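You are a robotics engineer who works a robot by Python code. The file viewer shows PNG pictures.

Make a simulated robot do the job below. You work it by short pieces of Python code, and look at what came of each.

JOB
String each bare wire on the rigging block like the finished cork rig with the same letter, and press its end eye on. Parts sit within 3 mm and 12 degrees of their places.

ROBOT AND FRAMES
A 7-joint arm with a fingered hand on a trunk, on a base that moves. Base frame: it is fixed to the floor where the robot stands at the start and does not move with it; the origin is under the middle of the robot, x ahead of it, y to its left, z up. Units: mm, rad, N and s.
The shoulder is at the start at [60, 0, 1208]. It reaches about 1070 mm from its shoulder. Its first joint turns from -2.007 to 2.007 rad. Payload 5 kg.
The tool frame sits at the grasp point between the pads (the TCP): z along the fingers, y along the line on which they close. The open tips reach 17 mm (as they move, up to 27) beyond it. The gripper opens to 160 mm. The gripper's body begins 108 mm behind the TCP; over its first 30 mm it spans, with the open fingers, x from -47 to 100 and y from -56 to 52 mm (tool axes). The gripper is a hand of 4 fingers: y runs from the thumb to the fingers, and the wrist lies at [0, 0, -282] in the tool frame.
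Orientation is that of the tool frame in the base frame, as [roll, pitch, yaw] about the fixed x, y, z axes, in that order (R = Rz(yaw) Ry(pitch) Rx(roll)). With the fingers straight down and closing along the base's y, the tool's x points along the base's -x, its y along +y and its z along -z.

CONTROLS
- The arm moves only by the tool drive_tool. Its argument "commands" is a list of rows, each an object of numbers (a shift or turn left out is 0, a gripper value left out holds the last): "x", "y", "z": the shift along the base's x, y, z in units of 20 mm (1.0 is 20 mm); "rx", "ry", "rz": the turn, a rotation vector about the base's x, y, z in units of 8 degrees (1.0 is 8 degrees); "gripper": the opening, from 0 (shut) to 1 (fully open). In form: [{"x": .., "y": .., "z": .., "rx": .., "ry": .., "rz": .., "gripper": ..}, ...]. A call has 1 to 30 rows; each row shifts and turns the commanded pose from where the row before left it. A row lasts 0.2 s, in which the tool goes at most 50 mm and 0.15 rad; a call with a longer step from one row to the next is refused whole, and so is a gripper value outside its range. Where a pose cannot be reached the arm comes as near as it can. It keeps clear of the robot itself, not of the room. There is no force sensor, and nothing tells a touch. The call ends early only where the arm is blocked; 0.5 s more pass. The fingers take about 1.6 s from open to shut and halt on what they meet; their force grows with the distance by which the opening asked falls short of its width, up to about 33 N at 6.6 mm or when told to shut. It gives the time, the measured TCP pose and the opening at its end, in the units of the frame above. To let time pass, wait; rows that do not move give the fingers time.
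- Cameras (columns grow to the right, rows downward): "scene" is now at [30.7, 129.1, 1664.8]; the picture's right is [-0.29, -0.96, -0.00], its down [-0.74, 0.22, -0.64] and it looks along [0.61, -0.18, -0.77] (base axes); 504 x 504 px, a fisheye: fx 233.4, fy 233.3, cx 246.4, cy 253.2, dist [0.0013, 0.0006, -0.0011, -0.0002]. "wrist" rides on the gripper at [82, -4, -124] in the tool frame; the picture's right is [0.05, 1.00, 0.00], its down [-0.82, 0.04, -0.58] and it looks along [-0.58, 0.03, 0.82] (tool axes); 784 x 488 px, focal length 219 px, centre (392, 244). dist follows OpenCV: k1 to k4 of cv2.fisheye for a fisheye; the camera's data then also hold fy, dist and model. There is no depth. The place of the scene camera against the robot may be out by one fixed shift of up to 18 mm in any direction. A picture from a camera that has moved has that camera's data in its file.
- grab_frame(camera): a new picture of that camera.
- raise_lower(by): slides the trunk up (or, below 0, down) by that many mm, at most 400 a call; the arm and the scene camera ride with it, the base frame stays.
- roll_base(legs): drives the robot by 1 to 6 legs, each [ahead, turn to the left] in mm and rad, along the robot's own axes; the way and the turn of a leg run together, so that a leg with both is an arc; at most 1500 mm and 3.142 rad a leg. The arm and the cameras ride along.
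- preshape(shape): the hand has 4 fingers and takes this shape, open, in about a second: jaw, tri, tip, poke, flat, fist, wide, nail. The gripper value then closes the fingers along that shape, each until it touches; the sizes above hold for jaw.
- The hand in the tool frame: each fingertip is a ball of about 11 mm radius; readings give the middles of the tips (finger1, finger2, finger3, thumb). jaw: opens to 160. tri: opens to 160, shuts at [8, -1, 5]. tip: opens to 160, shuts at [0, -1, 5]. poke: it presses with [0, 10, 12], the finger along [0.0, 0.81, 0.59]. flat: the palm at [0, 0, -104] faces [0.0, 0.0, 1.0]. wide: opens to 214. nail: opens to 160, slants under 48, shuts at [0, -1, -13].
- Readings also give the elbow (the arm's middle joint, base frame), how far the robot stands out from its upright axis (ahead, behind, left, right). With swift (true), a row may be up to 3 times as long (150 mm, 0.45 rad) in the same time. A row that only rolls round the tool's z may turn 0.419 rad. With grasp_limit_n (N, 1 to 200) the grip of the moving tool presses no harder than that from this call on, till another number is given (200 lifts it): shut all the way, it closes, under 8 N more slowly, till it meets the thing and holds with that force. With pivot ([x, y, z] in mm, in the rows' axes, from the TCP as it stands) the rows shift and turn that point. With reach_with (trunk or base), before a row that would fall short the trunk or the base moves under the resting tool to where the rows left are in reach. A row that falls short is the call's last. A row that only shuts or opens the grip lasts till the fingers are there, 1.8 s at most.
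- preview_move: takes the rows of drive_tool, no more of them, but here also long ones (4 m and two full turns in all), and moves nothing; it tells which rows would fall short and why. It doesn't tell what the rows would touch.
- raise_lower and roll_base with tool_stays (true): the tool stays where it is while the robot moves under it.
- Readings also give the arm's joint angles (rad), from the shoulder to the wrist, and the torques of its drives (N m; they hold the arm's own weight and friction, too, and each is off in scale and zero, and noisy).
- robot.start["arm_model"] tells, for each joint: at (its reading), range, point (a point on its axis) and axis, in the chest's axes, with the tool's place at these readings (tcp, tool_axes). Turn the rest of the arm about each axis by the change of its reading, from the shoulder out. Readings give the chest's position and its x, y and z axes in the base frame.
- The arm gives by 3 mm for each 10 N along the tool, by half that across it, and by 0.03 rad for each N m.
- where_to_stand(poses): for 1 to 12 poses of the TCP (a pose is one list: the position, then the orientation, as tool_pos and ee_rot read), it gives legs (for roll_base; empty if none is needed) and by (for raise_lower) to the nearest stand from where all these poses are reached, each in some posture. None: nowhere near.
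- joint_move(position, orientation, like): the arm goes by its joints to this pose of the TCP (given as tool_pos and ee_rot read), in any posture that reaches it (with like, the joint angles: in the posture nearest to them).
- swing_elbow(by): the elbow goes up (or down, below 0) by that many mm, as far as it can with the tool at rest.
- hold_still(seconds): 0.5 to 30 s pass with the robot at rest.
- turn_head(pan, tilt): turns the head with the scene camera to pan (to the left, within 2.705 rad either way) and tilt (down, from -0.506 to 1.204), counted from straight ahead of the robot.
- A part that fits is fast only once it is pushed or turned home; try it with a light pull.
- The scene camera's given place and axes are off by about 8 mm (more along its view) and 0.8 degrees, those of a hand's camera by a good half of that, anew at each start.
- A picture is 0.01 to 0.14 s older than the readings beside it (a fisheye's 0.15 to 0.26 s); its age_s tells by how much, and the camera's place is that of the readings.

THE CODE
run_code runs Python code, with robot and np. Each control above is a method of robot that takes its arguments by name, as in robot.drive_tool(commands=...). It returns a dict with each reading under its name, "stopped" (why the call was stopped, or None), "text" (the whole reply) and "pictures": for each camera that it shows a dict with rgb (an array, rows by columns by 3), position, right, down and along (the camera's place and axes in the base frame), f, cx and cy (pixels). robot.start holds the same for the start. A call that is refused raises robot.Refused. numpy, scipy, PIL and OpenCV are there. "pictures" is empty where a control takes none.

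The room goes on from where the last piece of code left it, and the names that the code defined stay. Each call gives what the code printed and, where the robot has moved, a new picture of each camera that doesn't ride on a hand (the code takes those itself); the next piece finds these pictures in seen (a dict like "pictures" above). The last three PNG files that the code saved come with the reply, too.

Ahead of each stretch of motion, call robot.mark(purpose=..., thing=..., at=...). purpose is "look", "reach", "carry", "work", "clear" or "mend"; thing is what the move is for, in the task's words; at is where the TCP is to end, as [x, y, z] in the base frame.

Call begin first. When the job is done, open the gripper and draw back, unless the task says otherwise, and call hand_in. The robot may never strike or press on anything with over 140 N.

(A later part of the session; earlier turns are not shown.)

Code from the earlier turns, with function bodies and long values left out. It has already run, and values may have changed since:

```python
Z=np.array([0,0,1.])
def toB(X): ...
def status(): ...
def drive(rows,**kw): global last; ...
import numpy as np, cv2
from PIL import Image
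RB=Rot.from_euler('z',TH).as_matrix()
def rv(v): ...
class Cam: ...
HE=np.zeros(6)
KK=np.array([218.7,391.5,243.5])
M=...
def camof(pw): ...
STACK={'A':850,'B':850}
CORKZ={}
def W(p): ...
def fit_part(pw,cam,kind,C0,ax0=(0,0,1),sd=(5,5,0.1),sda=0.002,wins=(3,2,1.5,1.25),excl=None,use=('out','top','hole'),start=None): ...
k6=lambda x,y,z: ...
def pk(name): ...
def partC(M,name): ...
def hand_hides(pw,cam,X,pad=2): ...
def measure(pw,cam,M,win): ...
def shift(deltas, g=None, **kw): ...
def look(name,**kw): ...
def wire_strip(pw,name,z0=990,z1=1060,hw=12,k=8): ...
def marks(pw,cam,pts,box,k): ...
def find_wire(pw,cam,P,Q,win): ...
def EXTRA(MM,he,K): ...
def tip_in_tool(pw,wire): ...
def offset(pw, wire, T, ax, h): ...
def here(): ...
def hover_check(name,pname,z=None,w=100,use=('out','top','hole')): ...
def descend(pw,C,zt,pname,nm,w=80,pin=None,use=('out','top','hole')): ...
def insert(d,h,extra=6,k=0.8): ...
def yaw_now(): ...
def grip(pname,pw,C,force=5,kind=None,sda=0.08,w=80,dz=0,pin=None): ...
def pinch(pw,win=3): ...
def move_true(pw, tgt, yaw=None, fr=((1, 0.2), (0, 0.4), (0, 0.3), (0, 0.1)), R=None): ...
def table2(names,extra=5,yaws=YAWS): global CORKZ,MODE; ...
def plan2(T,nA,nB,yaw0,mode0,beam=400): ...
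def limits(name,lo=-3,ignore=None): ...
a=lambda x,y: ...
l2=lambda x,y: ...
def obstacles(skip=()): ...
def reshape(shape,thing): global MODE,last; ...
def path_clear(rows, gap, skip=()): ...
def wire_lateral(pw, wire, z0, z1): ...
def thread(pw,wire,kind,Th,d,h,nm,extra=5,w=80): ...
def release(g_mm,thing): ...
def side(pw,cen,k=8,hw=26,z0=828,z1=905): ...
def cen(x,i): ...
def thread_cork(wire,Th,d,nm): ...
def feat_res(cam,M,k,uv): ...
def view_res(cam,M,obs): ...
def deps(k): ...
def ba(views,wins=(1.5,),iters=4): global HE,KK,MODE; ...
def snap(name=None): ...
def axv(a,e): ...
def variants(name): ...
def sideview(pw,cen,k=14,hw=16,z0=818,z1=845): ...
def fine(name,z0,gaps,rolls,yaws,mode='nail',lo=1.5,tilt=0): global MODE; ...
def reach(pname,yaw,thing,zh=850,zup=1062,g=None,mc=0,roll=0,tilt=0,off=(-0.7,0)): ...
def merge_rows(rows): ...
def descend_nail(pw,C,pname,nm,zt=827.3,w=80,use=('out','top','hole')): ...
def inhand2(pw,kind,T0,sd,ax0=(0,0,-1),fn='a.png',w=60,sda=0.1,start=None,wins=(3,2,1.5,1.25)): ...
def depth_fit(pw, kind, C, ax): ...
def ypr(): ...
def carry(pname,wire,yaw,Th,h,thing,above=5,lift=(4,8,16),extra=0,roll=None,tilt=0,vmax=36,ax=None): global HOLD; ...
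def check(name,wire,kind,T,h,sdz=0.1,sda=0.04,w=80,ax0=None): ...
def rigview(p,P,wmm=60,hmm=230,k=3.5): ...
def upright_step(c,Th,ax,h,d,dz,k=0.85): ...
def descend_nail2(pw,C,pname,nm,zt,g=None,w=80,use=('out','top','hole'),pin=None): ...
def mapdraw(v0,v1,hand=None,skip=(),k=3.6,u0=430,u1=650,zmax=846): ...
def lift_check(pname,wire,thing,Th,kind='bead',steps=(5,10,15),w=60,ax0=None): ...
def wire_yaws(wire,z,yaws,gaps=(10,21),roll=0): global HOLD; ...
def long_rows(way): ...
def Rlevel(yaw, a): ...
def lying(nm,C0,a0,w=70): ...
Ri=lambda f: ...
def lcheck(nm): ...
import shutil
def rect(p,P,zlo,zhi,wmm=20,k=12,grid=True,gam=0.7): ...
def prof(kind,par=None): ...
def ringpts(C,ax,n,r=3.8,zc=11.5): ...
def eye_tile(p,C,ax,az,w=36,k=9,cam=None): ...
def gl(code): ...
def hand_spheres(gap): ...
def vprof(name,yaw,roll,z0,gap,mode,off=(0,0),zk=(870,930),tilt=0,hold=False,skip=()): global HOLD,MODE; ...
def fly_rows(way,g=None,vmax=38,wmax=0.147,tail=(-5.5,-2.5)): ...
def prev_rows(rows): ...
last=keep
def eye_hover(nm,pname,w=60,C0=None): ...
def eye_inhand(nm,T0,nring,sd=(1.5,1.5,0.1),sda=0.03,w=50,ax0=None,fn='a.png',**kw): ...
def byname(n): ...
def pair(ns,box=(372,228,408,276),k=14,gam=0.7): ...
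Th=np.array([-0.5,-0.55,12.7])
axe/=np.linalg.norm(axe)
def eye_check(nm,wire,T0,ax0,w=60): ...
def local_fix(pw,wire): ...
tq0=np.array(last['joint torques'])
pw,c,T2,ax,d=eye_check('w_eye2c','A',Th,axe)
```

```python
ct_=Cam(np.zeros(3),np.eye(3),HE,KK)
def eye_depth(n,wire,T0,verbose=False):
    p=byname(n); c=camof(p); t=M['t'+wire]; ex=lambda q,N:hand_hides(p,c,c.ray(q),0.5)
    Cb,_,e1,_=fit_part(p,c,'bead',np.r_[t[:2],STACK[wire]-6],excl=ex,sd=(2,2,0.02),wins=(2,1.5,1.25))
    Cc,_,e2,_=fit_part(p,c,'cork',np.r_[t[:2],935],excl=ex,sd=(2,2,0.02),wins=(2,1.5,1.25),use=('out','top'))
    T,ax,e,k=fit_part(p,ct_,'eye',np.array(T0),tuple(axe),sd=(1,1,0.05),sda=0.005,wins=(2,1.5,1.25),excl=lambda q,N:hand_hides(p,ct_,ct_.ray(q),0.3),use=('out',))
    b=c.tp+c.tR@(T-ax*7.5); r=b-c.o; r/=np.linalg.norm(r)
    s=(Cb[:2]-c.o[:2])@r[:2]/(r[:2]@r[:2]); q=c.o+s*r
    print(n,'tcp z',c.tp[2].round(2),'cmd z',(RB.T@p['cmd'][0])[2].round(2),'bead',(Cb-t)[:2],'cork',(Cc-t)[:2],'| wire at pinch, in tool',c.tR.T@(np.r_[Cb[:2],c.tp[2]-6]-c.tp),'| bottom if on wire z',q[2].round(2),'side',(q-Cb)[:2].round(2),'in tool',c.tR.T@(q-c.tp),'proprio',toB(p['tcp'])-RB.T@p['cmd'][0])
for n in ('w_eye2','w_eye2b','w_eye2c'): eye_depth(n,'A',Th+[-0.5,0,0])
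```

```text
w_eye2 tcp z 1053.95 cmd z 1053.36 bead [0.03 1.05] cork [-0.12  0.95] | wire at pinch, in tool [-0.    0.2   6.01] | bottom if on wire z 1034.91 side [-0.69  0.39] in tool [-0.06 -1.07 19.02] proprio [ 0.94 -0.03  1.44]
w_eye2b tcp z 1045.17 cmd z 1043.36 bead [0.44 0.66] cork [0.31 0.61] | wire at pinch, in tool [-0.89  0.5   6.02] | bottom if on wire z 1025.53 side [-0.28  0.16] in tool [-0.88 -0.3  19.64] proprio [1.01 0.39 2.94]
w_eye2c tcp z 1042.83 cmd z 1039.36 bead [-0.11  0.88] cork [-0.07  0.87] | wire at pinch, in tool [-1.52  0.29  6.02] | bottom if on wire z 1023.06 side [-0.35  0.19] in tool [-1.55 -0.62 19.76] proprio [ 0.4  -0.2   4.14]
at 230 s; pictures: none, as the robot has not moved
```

```python
dx=c.tR@np.array([-1.3,0,0])
shift([(dx[0],dx[1],0),(0,0,-1),(0,0,-1.5),(0,0,-1.5)],g=0.0,grasp_limit_n=15)
pw,c,T2,ax,d=eye_check('w_eye2d','A',Th+[-0.5,0,0],axe); print(np.array(last['joint torques'])-tq0,last['fingertips'])
eye_depth('w_eye2d','A',Th+[-0.5,0,0])
shutil.copy('a.png','b.png'); pair(['w_eye2b','w_eye2c','w_eye2d'],box=(372,236,408,286),k=13)
```

```text
tool [ 504.65    4.86 1040.23] -cmd [1.1  1.32 4.88] rot-cmd [-1.86  0.41 -3.82] x [-1.42  0.44 -1.09 -3.5   0.22 -0.33] sd [0.33 0.28 0.16 0.94 1.24 0.46]
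in hand [-1.25 -0.48 12.7 ] axis [ 0.01  0.04 -1.  ] res 0.12 14 gap 4.3
offset [ 0.86 -0.13  7.62] in tool [ 0.38  1.06 -7.58] axis [0.01 0.01 1.  ] lateral (3.733021197185448, -0.37271108625634936, 0.02675377029479878, array([-0.88,  0.48,  0.  ]))
eye bottom z 1020.03 cmd error [1.1  1.32 4.88]
[ 1.14  3.38  0.3   2.29 -0.18 -0.45 -0.06] [[29.8, 95.4, 4.0], [-0.8, 11.6, 6.0], [-30.3, 95.4, 3.7], [-0.1, -12.6, 3.8]]
w_eye2d tcp z 1040.23 cmd z 1035.36 bead [0.12 1.12] cork [-0.16  0.67] | wire at pinch, in tool [ 0.04 -0.02  6.  ] | bottom if on wire z 1022.33 side [-0.32  0.18] in tool [ 0.   -0.82 17.89] proprio [2.02 0.6  6.54]
at 231 s; pictures: scene, b.png, a.png
```

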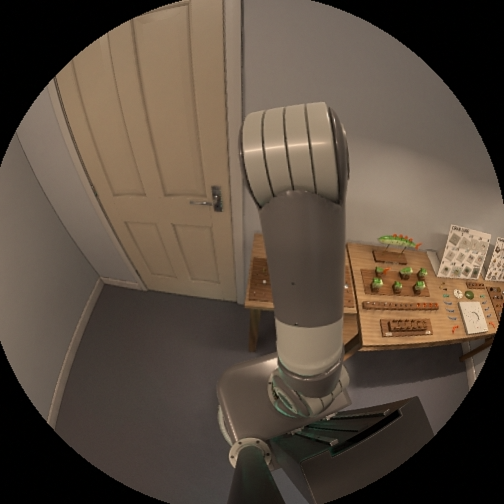

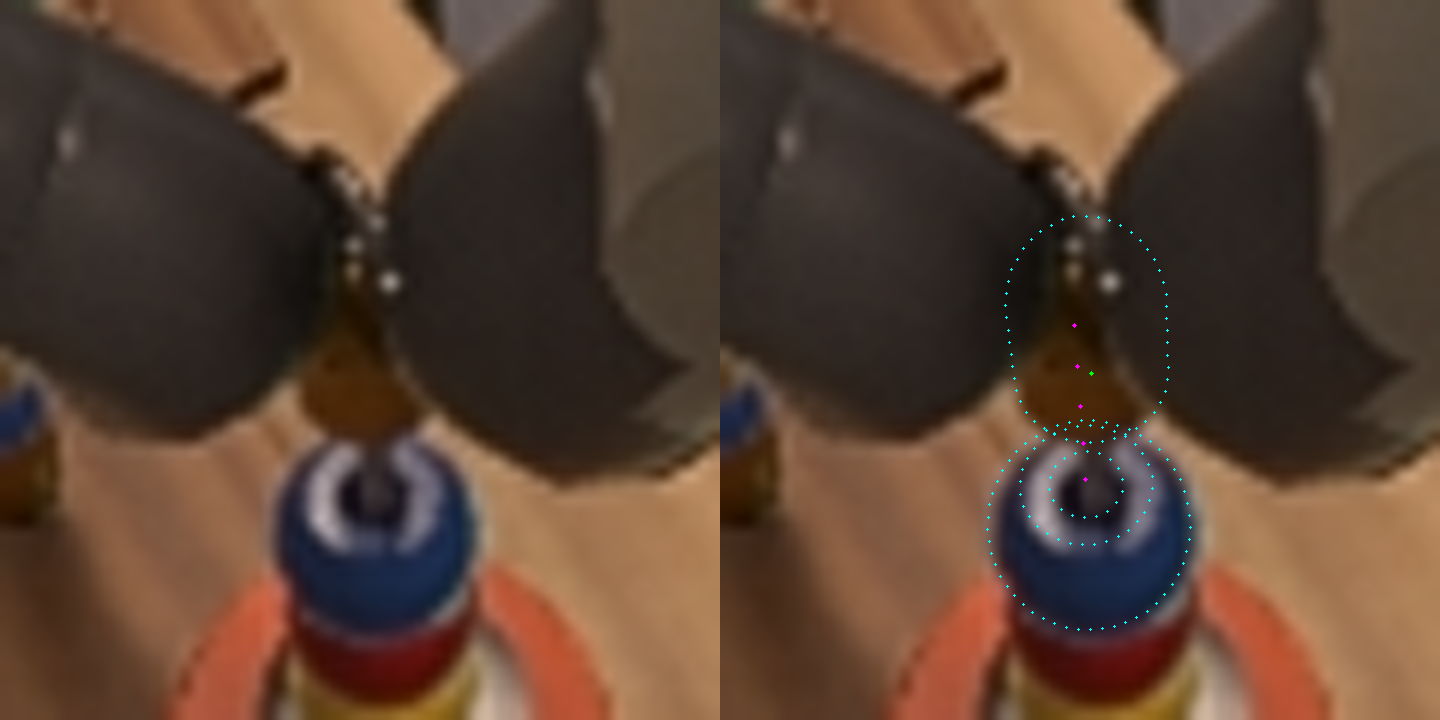

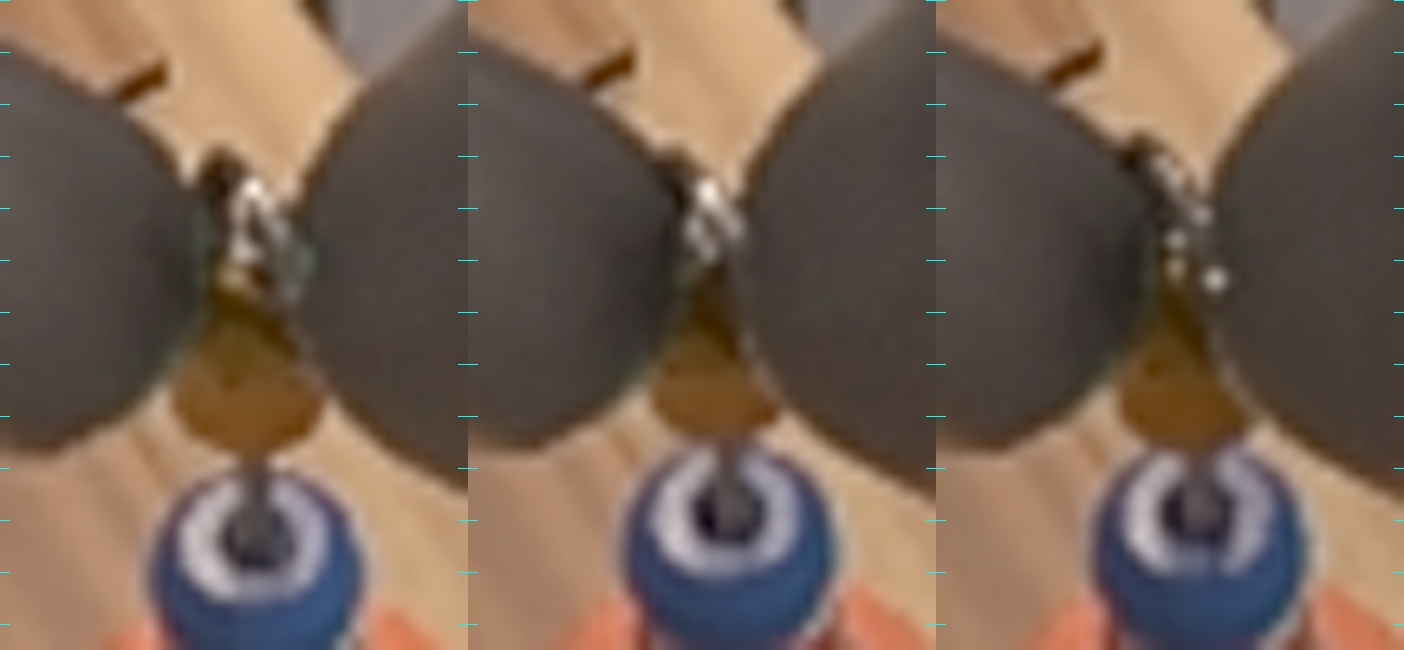

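```python
shift([(0,0,0),(0,0,-1),(0,0,-1.5),(0,0,-1.5)],g=0.0,grasp_limit_n=30)
pw,c,T2,ax,d=eye_check('w_eye2e','A',Th+[-0.5,0,0],axe); print(np.array(last['joint torques'])-tq0,last['fingertips'])
eye_depth('w_eye2e','A',Th+[-0.7,0,0])
shutil.copy('a.png','b.png'); pair(['w_eye2c','w_eye2d','w_eye2e'],box=(372,236,408,286),k=13)
```

```text
tool [ 503.98    5.   1035.98] -cmd [0.42 1.46 4.63] rot-cmd [-4.53  0.97 -3.95] x [-0.86  0.03 -2.09 -3.58 -0.31 -0.11] sd [0.32 0.26 0.16 0.9  1.23 0.45]
in hand [-0.9  -0.11 12.7 ] axis [ 0.01  0.04 -1.  ] res 0.2 17 gap 4.9
offset [ 0.97 -0.33 11.86] in tool [  0.3    1.45 -11.81] axis [0.01 0.01 1.  ] lateral (-2.3231250050984347, -0.8937082788789935, 0.023690626084708455, array([-0.88,  0.47,  0.  ]))
eye bottom z 1015.79 cmd error [0.42 1.46 4.63]
[ 0.49  2.59  0.63  3.02 -0.25  0.02 -0.03] [[29.8, 95.4, 4.0], [-0.4, 10.6, 5.9], [-29.9, 94.8, 4.3], [0.1, -10.9, 3.2]]
w_eye2e tcp z 1035.98 cmd z 1031.36 bead [-0.14  0.88] cork [-0.09  0.86] | wire at pinch, in tool [-0.04  0.52  6.03] | bottom if on wire z 1017.29 side [-0.44  0.24] in tool [-0.1  -0.48 18.69] proprio [1.69 1.87 5.84]
at 232 s; pictures: scene, b.png, a.png
```

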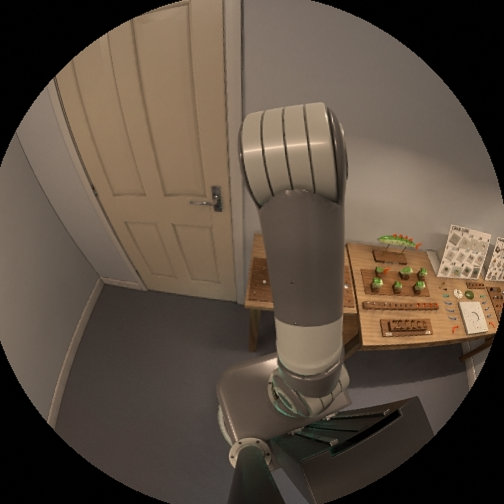

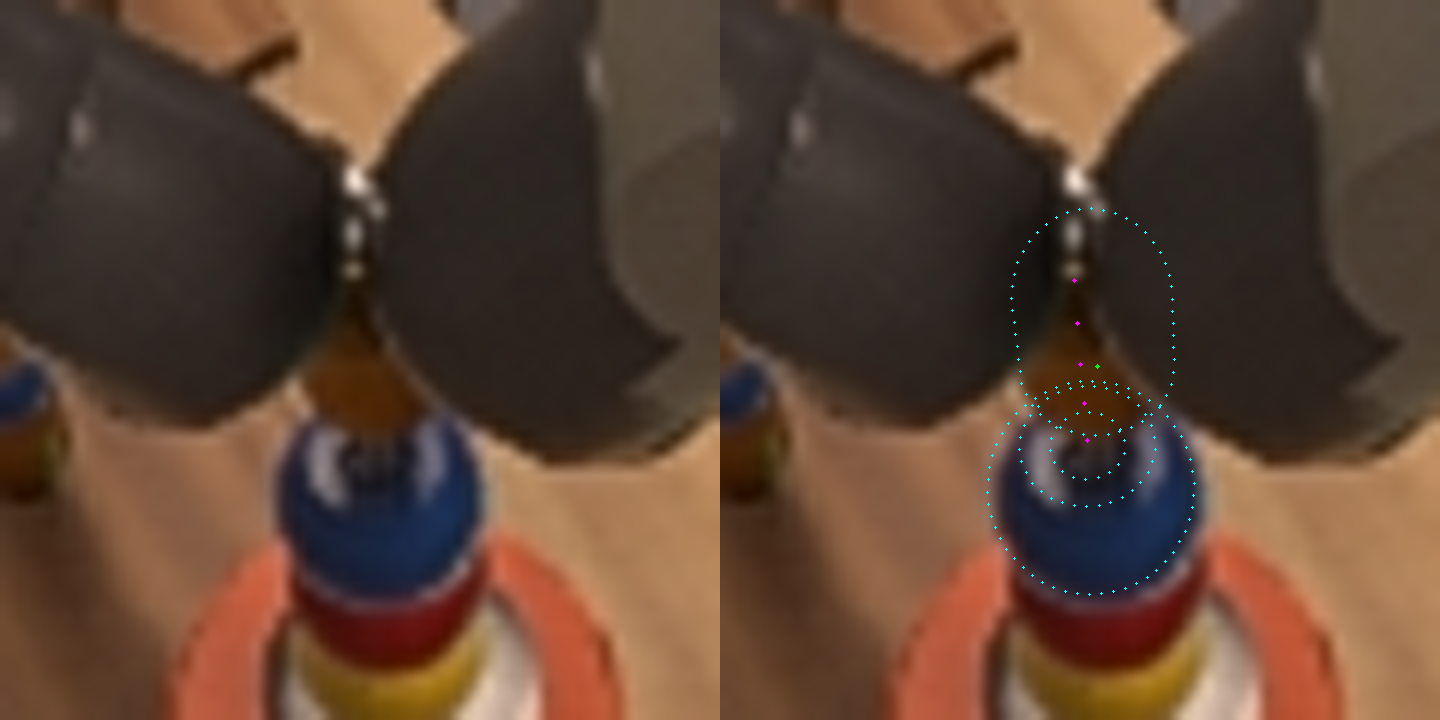

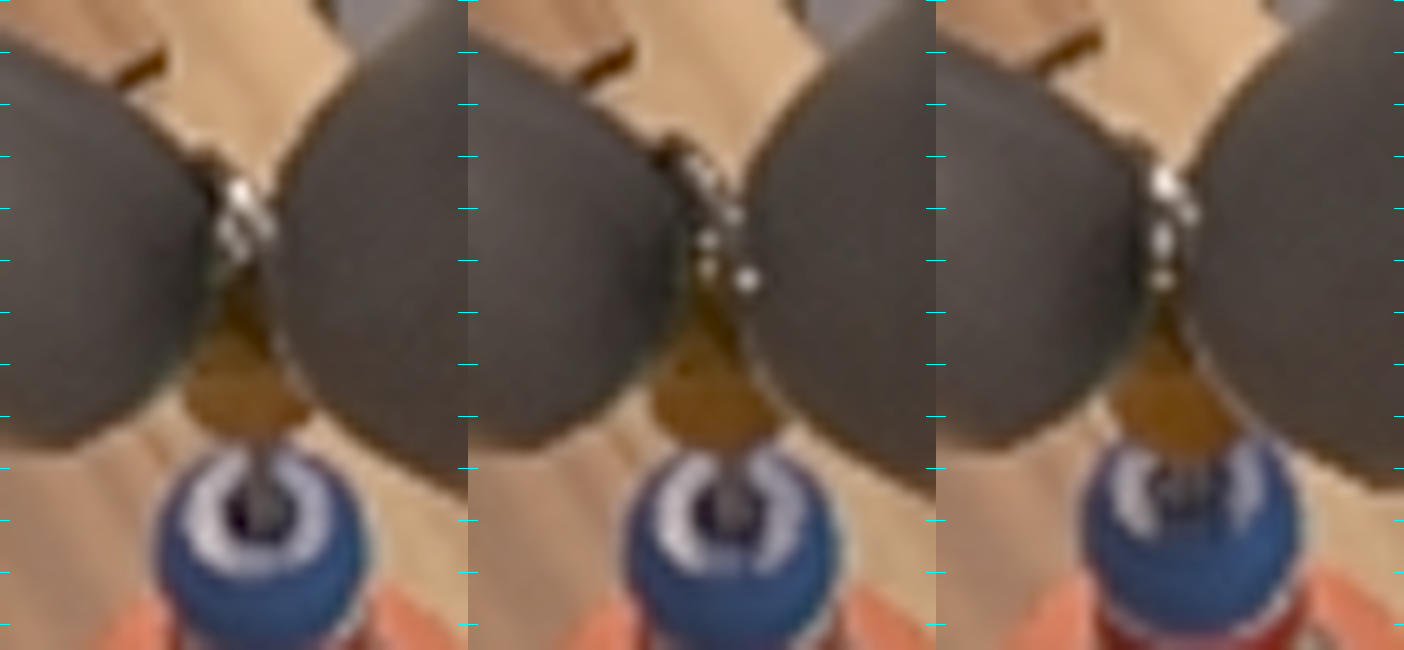

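```python
shift([(0,0,-1),(0,0,-1),(0,0,-1)],g=0.0)
pw,c,T2,ax,d=eye_check('w_eye2f','A',Th+[-0.5,0,0],axe); print(np.array(last['joint torques'])-tq0,last['fingertips'])
eye_depth('w_eye2f','A',Th+[-0.7,0,0])
shutil.copy('a.png','b.png'); pair(['w_eye2d','w_eye2e','w_eye2f'],box=(372,236,408,286),k=13)
```

```text
tool [ 504.89    4.7  1035.68] -cmd [1.33 1.15 7.32] rot-cmd [-1.97  1.55 -2.74] x [ 0.8   0.28 -1.69 -2.74  2.23  0.08] sd [0.14 0.27 0.15 0.93 0.68 0.46]
in hand [-1.47 -0.36 12.7 ] axis [ 0.01  0.04 -1.  ] res 0.25 18 gap 4.9
offset [ 0.64  0.26 12.17] in tool [  0.6    0.82 -12.15] axis [0.01 0.01 1.  ] lateral (-4.418810243471945, -1.3744502433284729, 0.03116994308373039, array([-0.88,  0.48,  0.  ]))
eye bottom z 1015.47 cmd error [1.33 1.15 7.32]
[ 0.68  4.21  0.9   3.   -0.06 -0.31 -0.04] [[29.8, 95.4, 4.0], [0.3, 11.0, 4.8], [-29.9, 94.8, 4.3], [0.1, -10.9, 3.2]]
w_eye2f tcp z 1035.68 cmd z 1028.36 bead [0.27 0.05] cork [0.32 0.48] | wire at pinch, in tool [-0.75  0.43  6.02] | bottom if on wire z 1016.78 side [-0.57  0.32] in tool [-0.84 -0.7  18.88] proprio [0.   0.48 8.04]
at 233 s; pictures: scene, b.png, a.png
```

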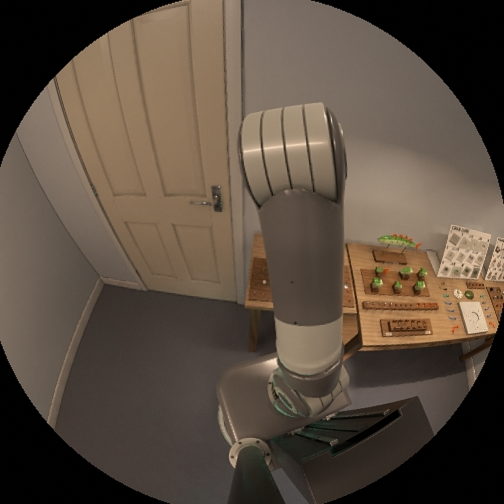

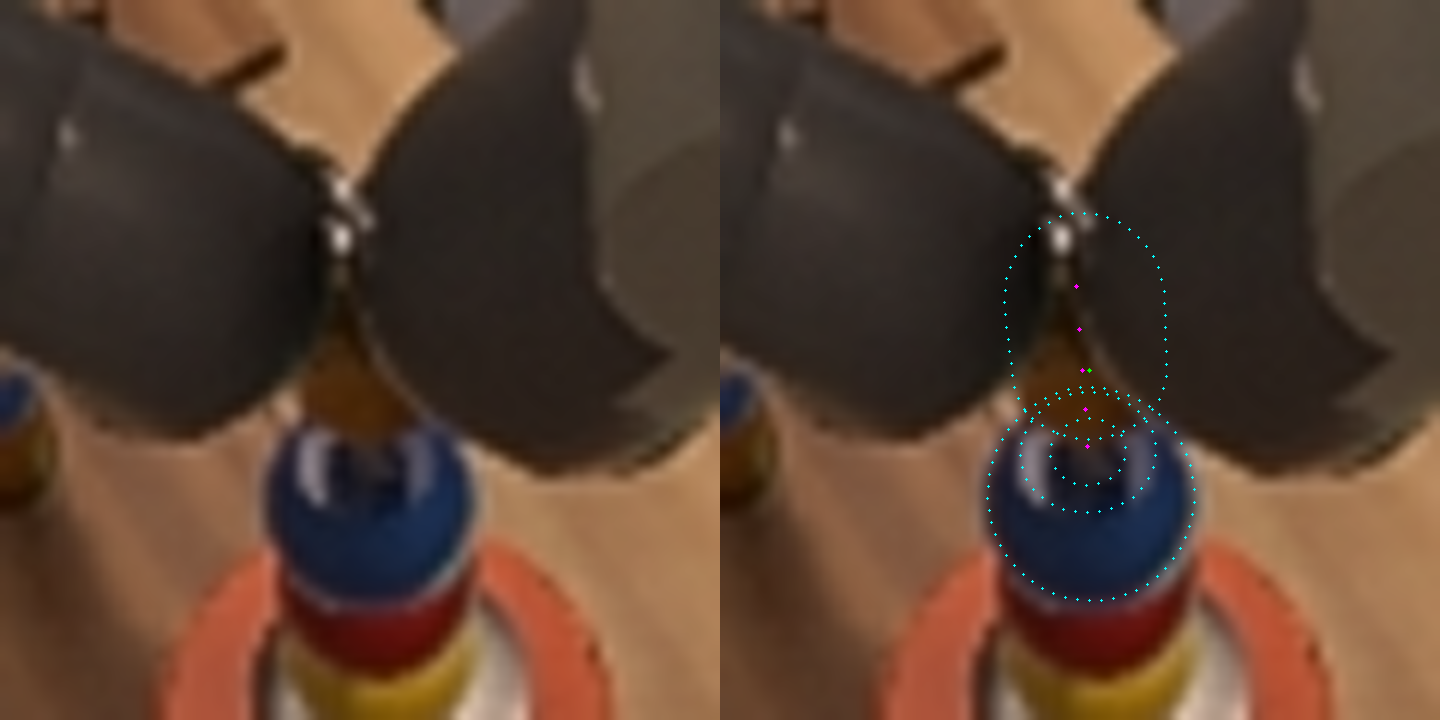

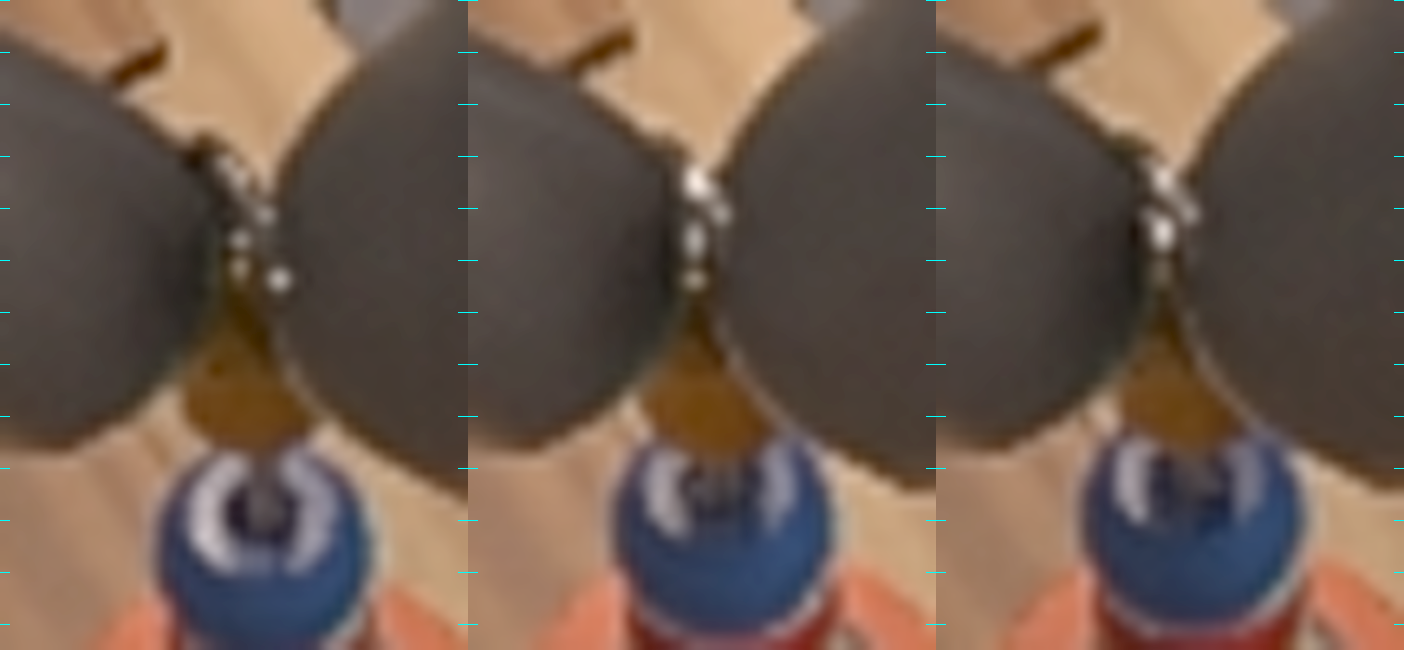

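```python
shift([(0,0,3.5),(0,0,3),(0,0,2)],g=0.0)
pw,c,T2,ax,d=eye_check('w_eye2g','A',Th+[-0.5,0,0],axe); print(np.array(last['joint torques'])-tq0,last['fingertips'])
eye_depth('w_eye2g','A',Th+[-0.5,0,0])
pair(['w_eye2e','w_eye2f','w_eye2g'],box=(372,236,408,286),k=13)
```

```text
tool [ 504.38    4.47 1039.9 ] -cmd [0.82 0.92 3.04] rot-cmd [-3.62 -0.2  -4.62] x [-1.16  0.52 -1.82 -3.37  0.01  0.15] sd [0.33 0.27 0.16 0.93 1.24 0.47]
in hand [-0.61 -0.17 12.7 ] axis [ 0.01  0.04 -1.  ] res 0.15 5 gap 3.3
offset [ 0.49 -0.06  7.94] in tool [ 0.23  0.74 -7.92] axis [0.01 0.01 1.  ] lateral (1.9562363506964935, -1.0067104863011171, 0.028914968862276402, array([-0.88,  0.48,  0.  ]))
eye bottom z 1019.7 cmd error [0.82 0.92 3.04]
[ 0.01  1.17  0.09  1.78 -0.2   0.29 -0.01] [[29.8, 95.4, 4.0], [0.2, 8.3, 5.5], [-29.9, 94.8, 4.3], [-0.3, -10.2, 1.4]]
w_eye2g tcp z 1039.9 cmd z 1036.86 bead [-0.1   0.97] cork [-0.27  0.86] | wire at pinch, in tool [ 0.28 -0.13  6.  ] | bottom if on wire z 1021.4 side [ 0.09 -0.05] in tool [ 0.29 -0.51 18.49] proprio [1.39 0.54 4.44]
at 234 s; pictures: scene, b.png, a.png
```

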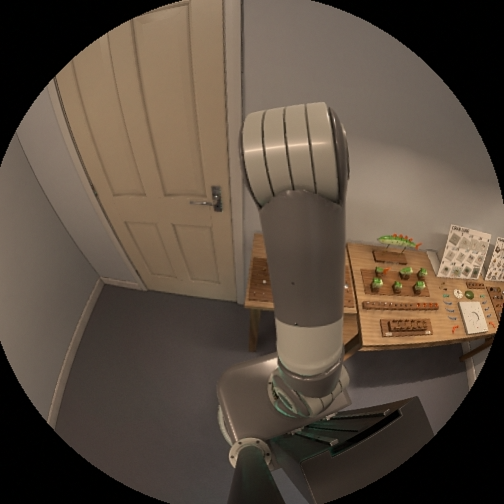

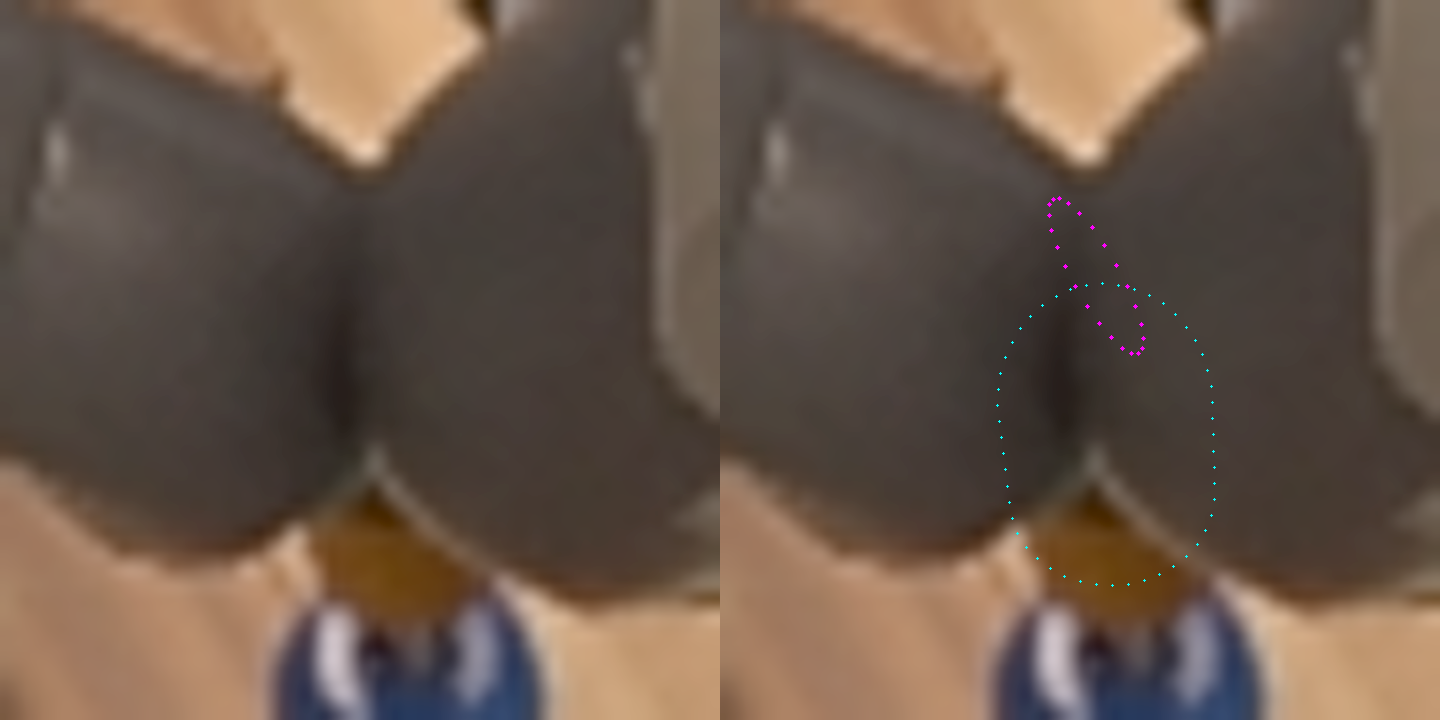

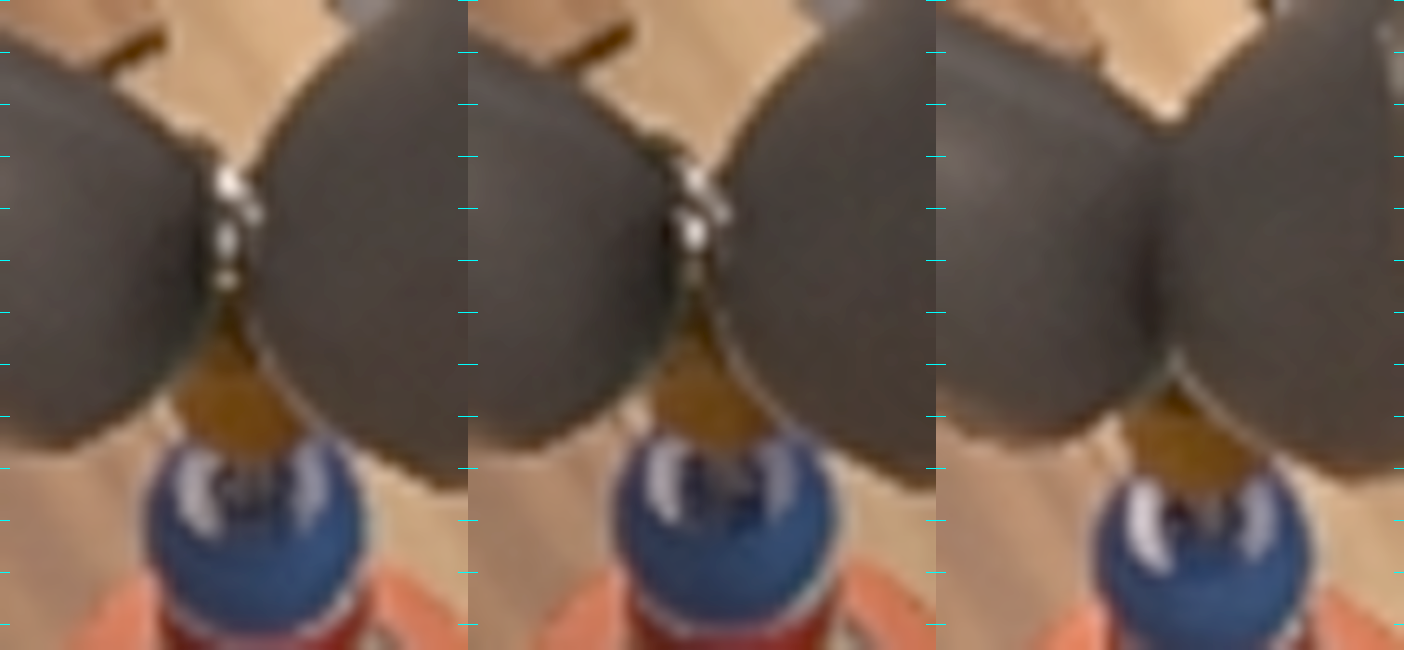

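```python
shift([(0,0,2),(0,0,2),(0,0,2)],g=0.0,grasp_limit_n=4)
pw,c=look('w_eye2h'); print(np.array(last['joint torques'])-tq0,last['fingertips'],last['finger_gap'])
pair(['w_eye2f','w_eye2g','w_eye2h'],box=(372,236,408,292),k=13)
```

```text
tool [ 504.35    4.42 1042.35] -cmd [ 0.79  0.87 -0.51] rot-cmd [-2.64 -0.47 -4.72] x [-0.66  1.09 -1.47 -2.97 -0.    0.51] sd [0.33 0.28 0.17 0.95 1.25 0.47]
[ 0.06 -1.23 -0.81 -1.5  -0.06  0.05  0.  ] [[31.0, 93.3, 5.6], [-0.4, 9.0, 5.4], [-30.5, 94.0, 4.7], [0.0, -12.7, 2.8]] 2.5
at 235 s; pictures: scene, a.png
```

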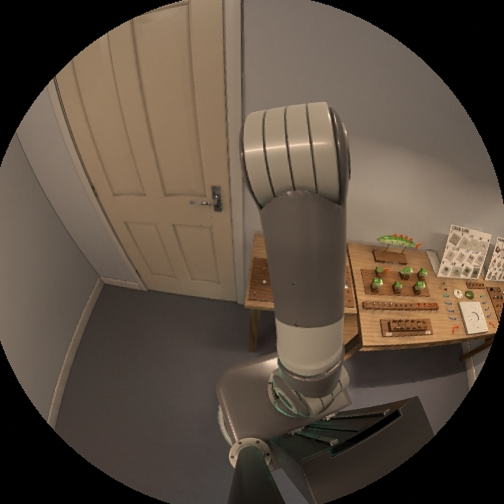

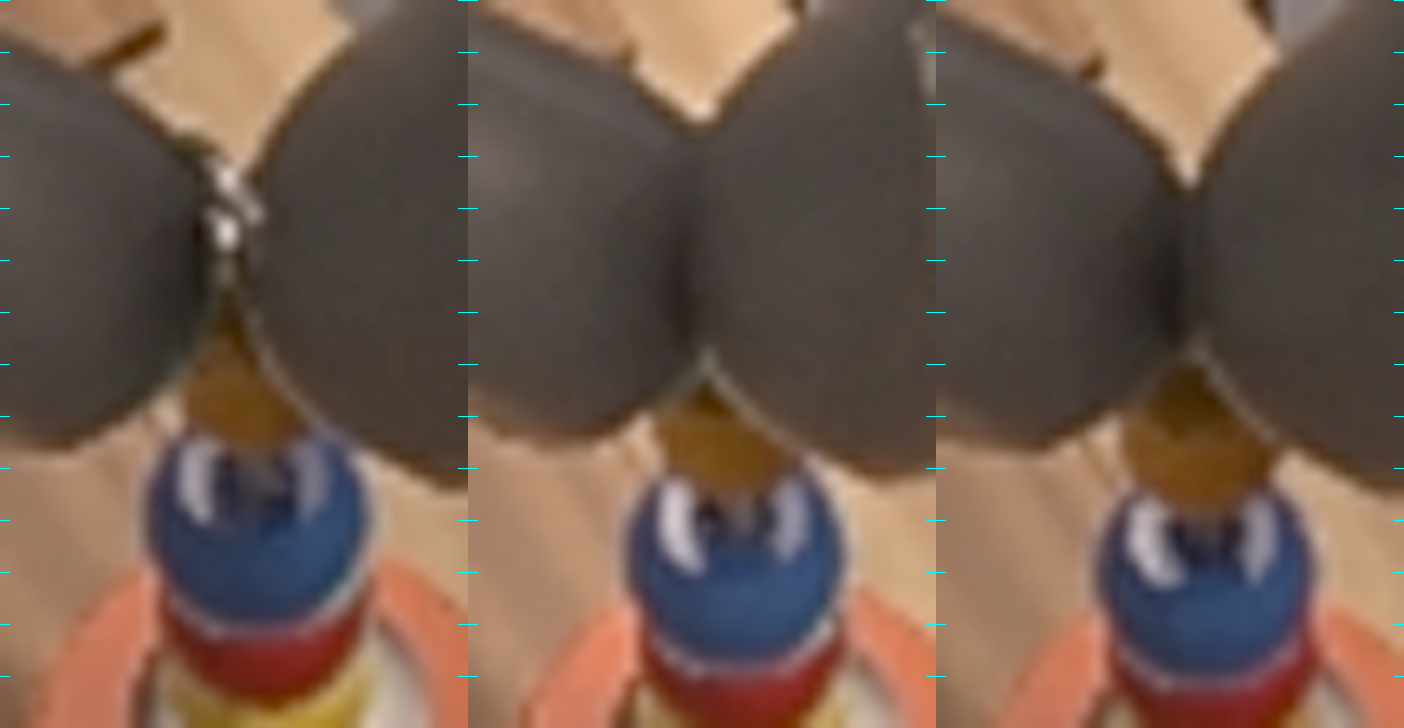

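```python
reshape('nail','end eye for wire A'); CORKZ['eyeA']=1
pw,c=look('r_eye2'); o=local_fix(pw,'A')
Ce=np.r_[M['tA'][:2]+o['bead'],1016.8+7.5]
C,ax,e,n=fit_part(pw,c,'eye',Ce,sd=(0.1,0.1,3),sda=0.03,use=('out',),wins=(2,1.5,1.25)); print('eye bottom',C[2]-7.5,ax,e,n)
Image.fromarray(eye_tile(pw,C,ax,0,60,12)).save('a.png')
fine('wh2',827.0,(16,10),(0,-2),range(214,240,2),lo=-1)
for yaw in (222,224): 
    o=vprof('wh2',yaw,-1.5,827,16,'nail'); print(yaw,o[0],min(o[1:]),min(o[3:]))
```

```text
159.4 None [ 504.27    3.14 1043.7 ] [ 503.56    3.55 1042.86]
tool [ 504.39    4.19 1043.74] -cmd [0.83 0.65 0.89] rot-cmd [ 0.23 -1.91 -4.4 ] x [-0.35  0.92 -0.07 -2.68  2.89  0.57] sd [0.13 0.27 0.15 0.93 0.66 0.47]
top bead [0.52 0.59] 0.27 61
cork A [0.14 0.54] 0.39 154
cork B [0.03 0.54] 0.2 140
eye bottom 1017.276249705546 [0.01 0.   1.  ] 0.16802845186271043 39
wh2 0 216:-0.9(thu-peg) 218:0.3(thu-peg) 220:1.4(thu-peg) 222:2.2(thu-peg) 224:1.8(thu-peg) 226:1.5(thu-peg) 228:1.1(thu-peg) 230:0.8(thu-peg) 232:0.4(thu-peg) 234:0.0(thu-peg) 236:-0.3(thu-peg) 238:-0.7(thu-peg)
wh2 -2 218:-0.1(thu-peg) 220:0.9(thu-peg) 222:1.9(thu-peg) 224:2.1(thu-peg) 226:1.7(thu-peg) 228:1.3(thu-peg) 230:1.0(thu-peg) 232:0.6(thu-peg) 234:0.2(thu-peg) 236:-0.1(thu-peg) 238:-0.5(thu-peg)
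222 (1.9, 827, 'thumb', 'peg') (4.8, 835, 'thumb', 'peg') (25.1, 885, 'splay', 'corkA')
224 (2.9, 827, 'thumb', 'peg') (5.8, 835, 'thumb', 'peg') (27.7, 885, 'splay', 'corkA')
at 236 s; pictures: scene, a.png
```

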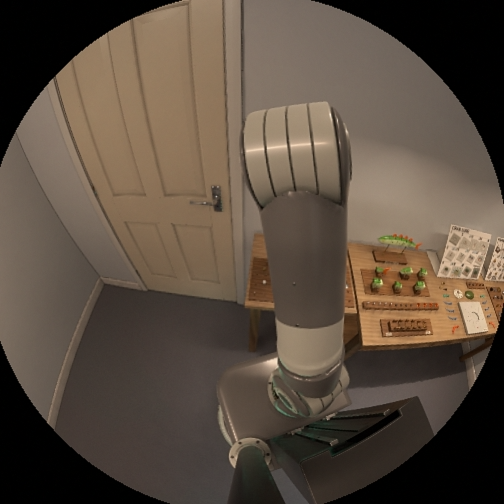

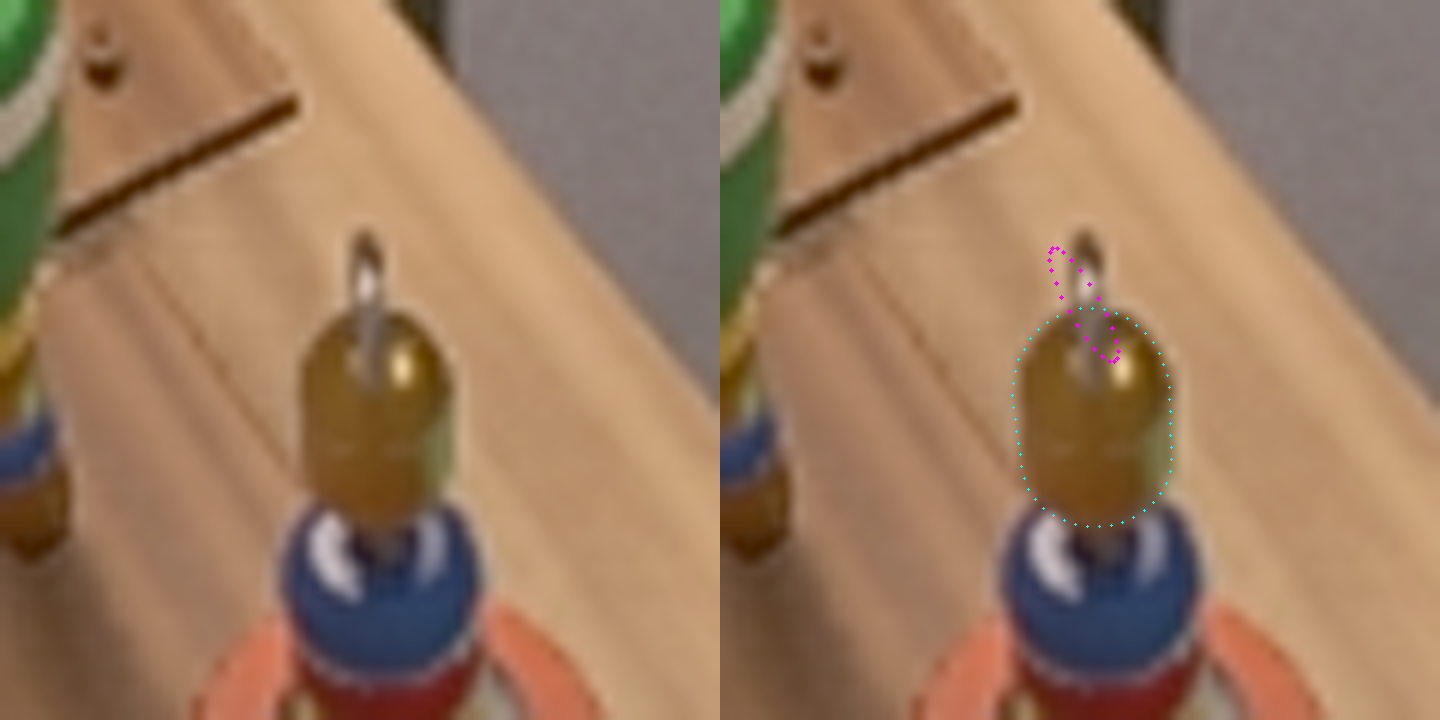

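```python
wt=np.r_[M['tA'][:2]+[0.3,0.55],1030.0]
tgt=wt-c.tR@np.array([0,-0.8,-12.8]); d=tgt-c.tp; print(tgt,d)
robot.mark(purpose='mend',thing='end eye on wire A (ring turned)',at=list(map(float,W(tgt))))
# the pinch narrows first; its tips pass through their lowest point while still wide of the string
shift([(d[0]*.5,d[1]*.5,0),(d[0]*.5,d[1]*.5,0),(0,0,0),(0,0,d[2]*0.05),(0,0,d[2]*0.15),(0,0,d[2]*0.25),(0,0,d[2]*0.25),(0,0,d[2]*0.2),(0,0,d[2]*0.1)],g=17/160,grasp_limit_n=200)
pw,c=look('tw1'); print(last['finger_gap'],last['fingertips'])
C,ax,e,n=fit_part(pw,c,'eye',np.r_[wt[:2],1024.6],sd=(2,2,0.05),sda=0.003,use=('out',),wins=(2,1.5,1.25),excl=lambda p,N:hand_hides(pw,c,c.ray(p),0.3)); print(C,'in tool',c.tR.T@(C+[0,0,5.4]-c.tp),e,n)
Image.fromarray(eye_tile(pw,C,ax,-35,60,12)).save('a.png')
```

```text
[ 506.03    3.49 1017.24] [  1.65  -0.71 -26.51]
tool [ 506.7     3.76 1016.97] -cmd [1.5  0.92 0.62] rot-cmd [ 2.21 -5.77  2.92] x [ 0.65  0.63 -0.19 -2.36  2.44  1.28] sd [0.14 0.22 0.14 0.84 0.72 0.42]
16.9 [[30.1, 121.9, -12.7], [0.0, 19.6, -12.0], [-31.1, 118.1, -8.7], [0.1, -21.3, -13.8]]
[ 505.09    4.4  1024.6 ] in tool [ -0.49  -1.26 -13.08] 0.17007998868149343 45
at 241 s; pictures: scene, a.png
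```

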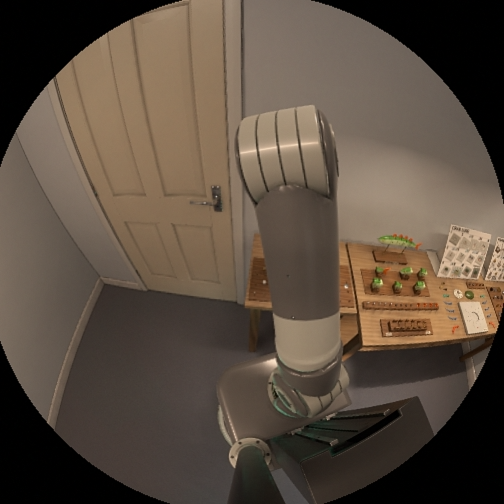

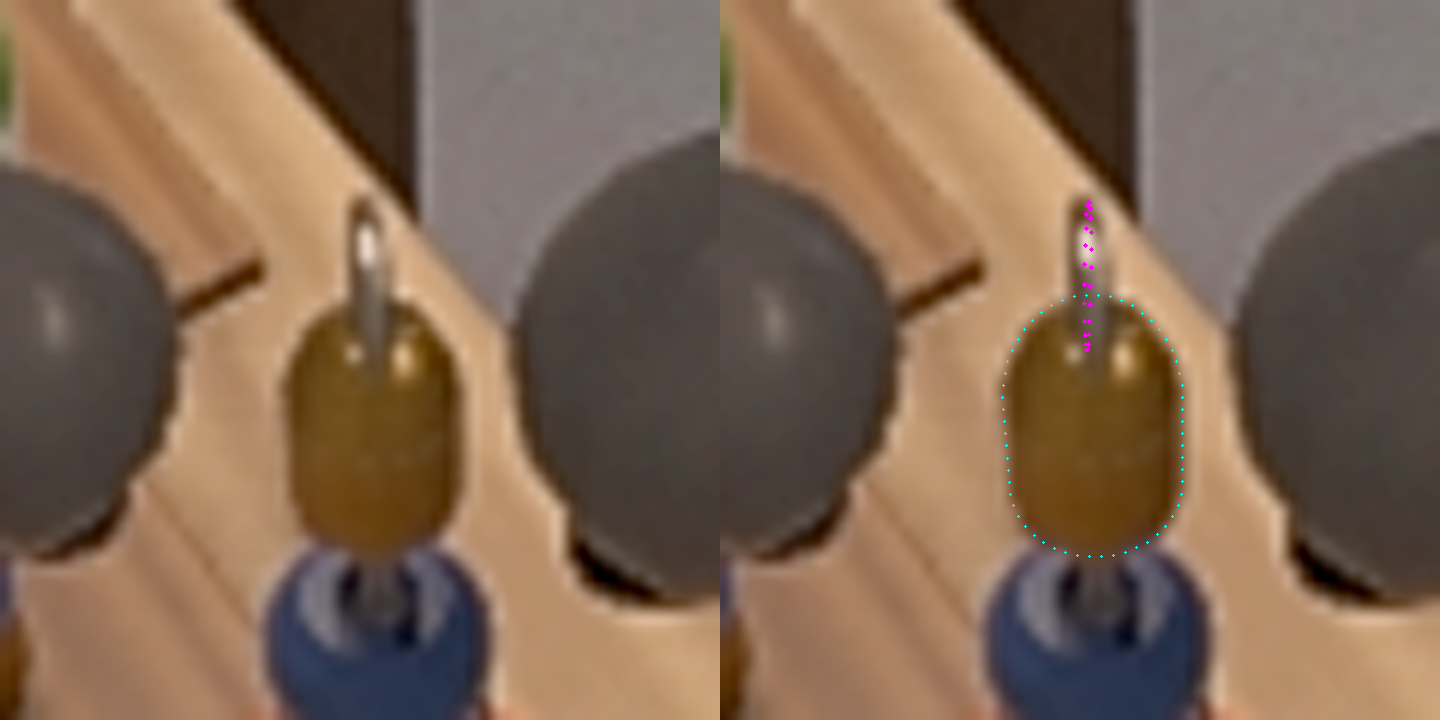

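```python
dd=c.tR@np.array([-0.45,-1.0,0]); dd[2]=-1.2
drive([dict(zip('xyz',map(float,W(dd)/20))),{'gripper':0.0}],grasp_limit_n=8); print(last['finger_gap'])
off=(c.tp+dd-C); off[2]=0; rows=[]; a0=0
for a1 in (4,12,20,28,33,35):
    m=rv(Z*np.radians(a1))@off-rv(Z*np.radians(a0))@off
    rows.append(dict(zip('xyz',map(float,W(m)/20)),rz=(a1-a0)/8)); a0=a1
drive(rows); status()
pw,c=look('tw2')
Image.fromarray(eye_tile(pw,np.r_[M['tA'][:2],1024.6],Z,0,60,12)).save('a.png')
```

```text
6.8
tcpB [ 504.27    3.43 1015.15] rot [3.108, 0.0, 1.159] gap 5.9 q [-0.145, 0.38, -0.684, 2.121, 0.15, 0.838, -0.586] t 244.0
tool [ 505.89    4.02 1016.56] -cmd [1.62 0.59 1.41] rot-cmd [ 4.12 -1.88  3.8 ] x [ 0.64  1.1  -0.13 -1.29  1.69 -2.85] sd [0.11 0.17 0.16 0.7  0.56 0.42]
at 244 s; pictures: scene, a.png
```

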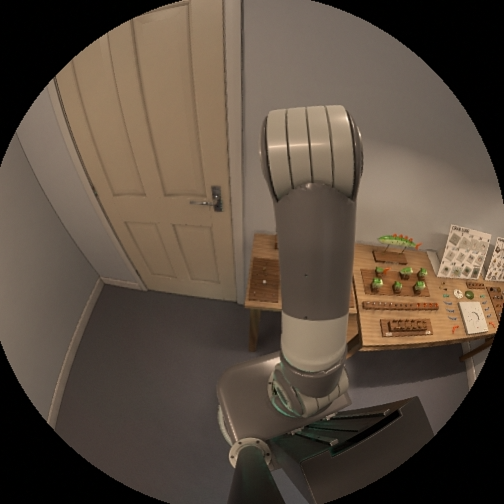

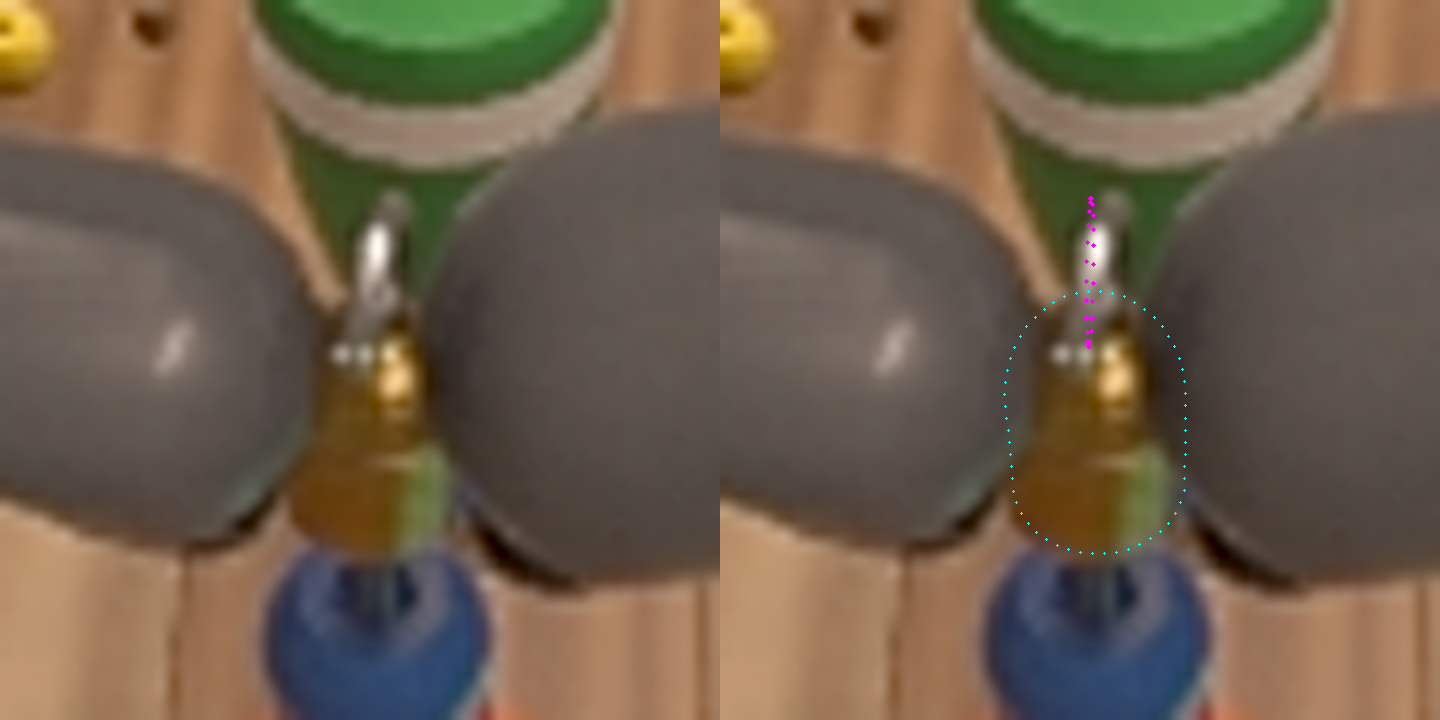

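```python
off=c.tp-np.r_[M['tA'][:2]+[0.2,0.4],0]; off[2]=0; rows=[]; a0=0
for a1 in (4,10,16,20):
    m=rv(Z*np.radians(a1))@off-rv(Z*np.radians(a0))@off
    rows.append(dict(zip('xyz',map(float,W(m)/20)),rz=(a1-a0)/8)); a0=a1
drive(rows); status()
pw,c=look('tw3')
Image.fromarray(np.vstack([eye_tile(pw,np.r_[M['tA'][:2]+[0.2,0.3],1024.6],Z,az,40,12) for az in (0,-12)])).save('a.png')
```

```text
tcpB [ 504.23    3.76 1015.15] rot [3.108, 0.001, 1.516] gap 5.3 q [-0.056, 0.358, -0.588, 2.119, 0.105, 0.836, -0.906] t 245.1
tool [ 505.61    4.11 1017.1 ] -cmd [1.38 0.35 1.95] rot-cmd [ 3.94 -1.73 -2.1 ] x [ 0.88  0.34  0.23 -2.3   0.78 -3.72] sd [0.11 0.19 0.16 0.69 0.62 0.5 ]
at 245 s; pictures: scene, a.png
```

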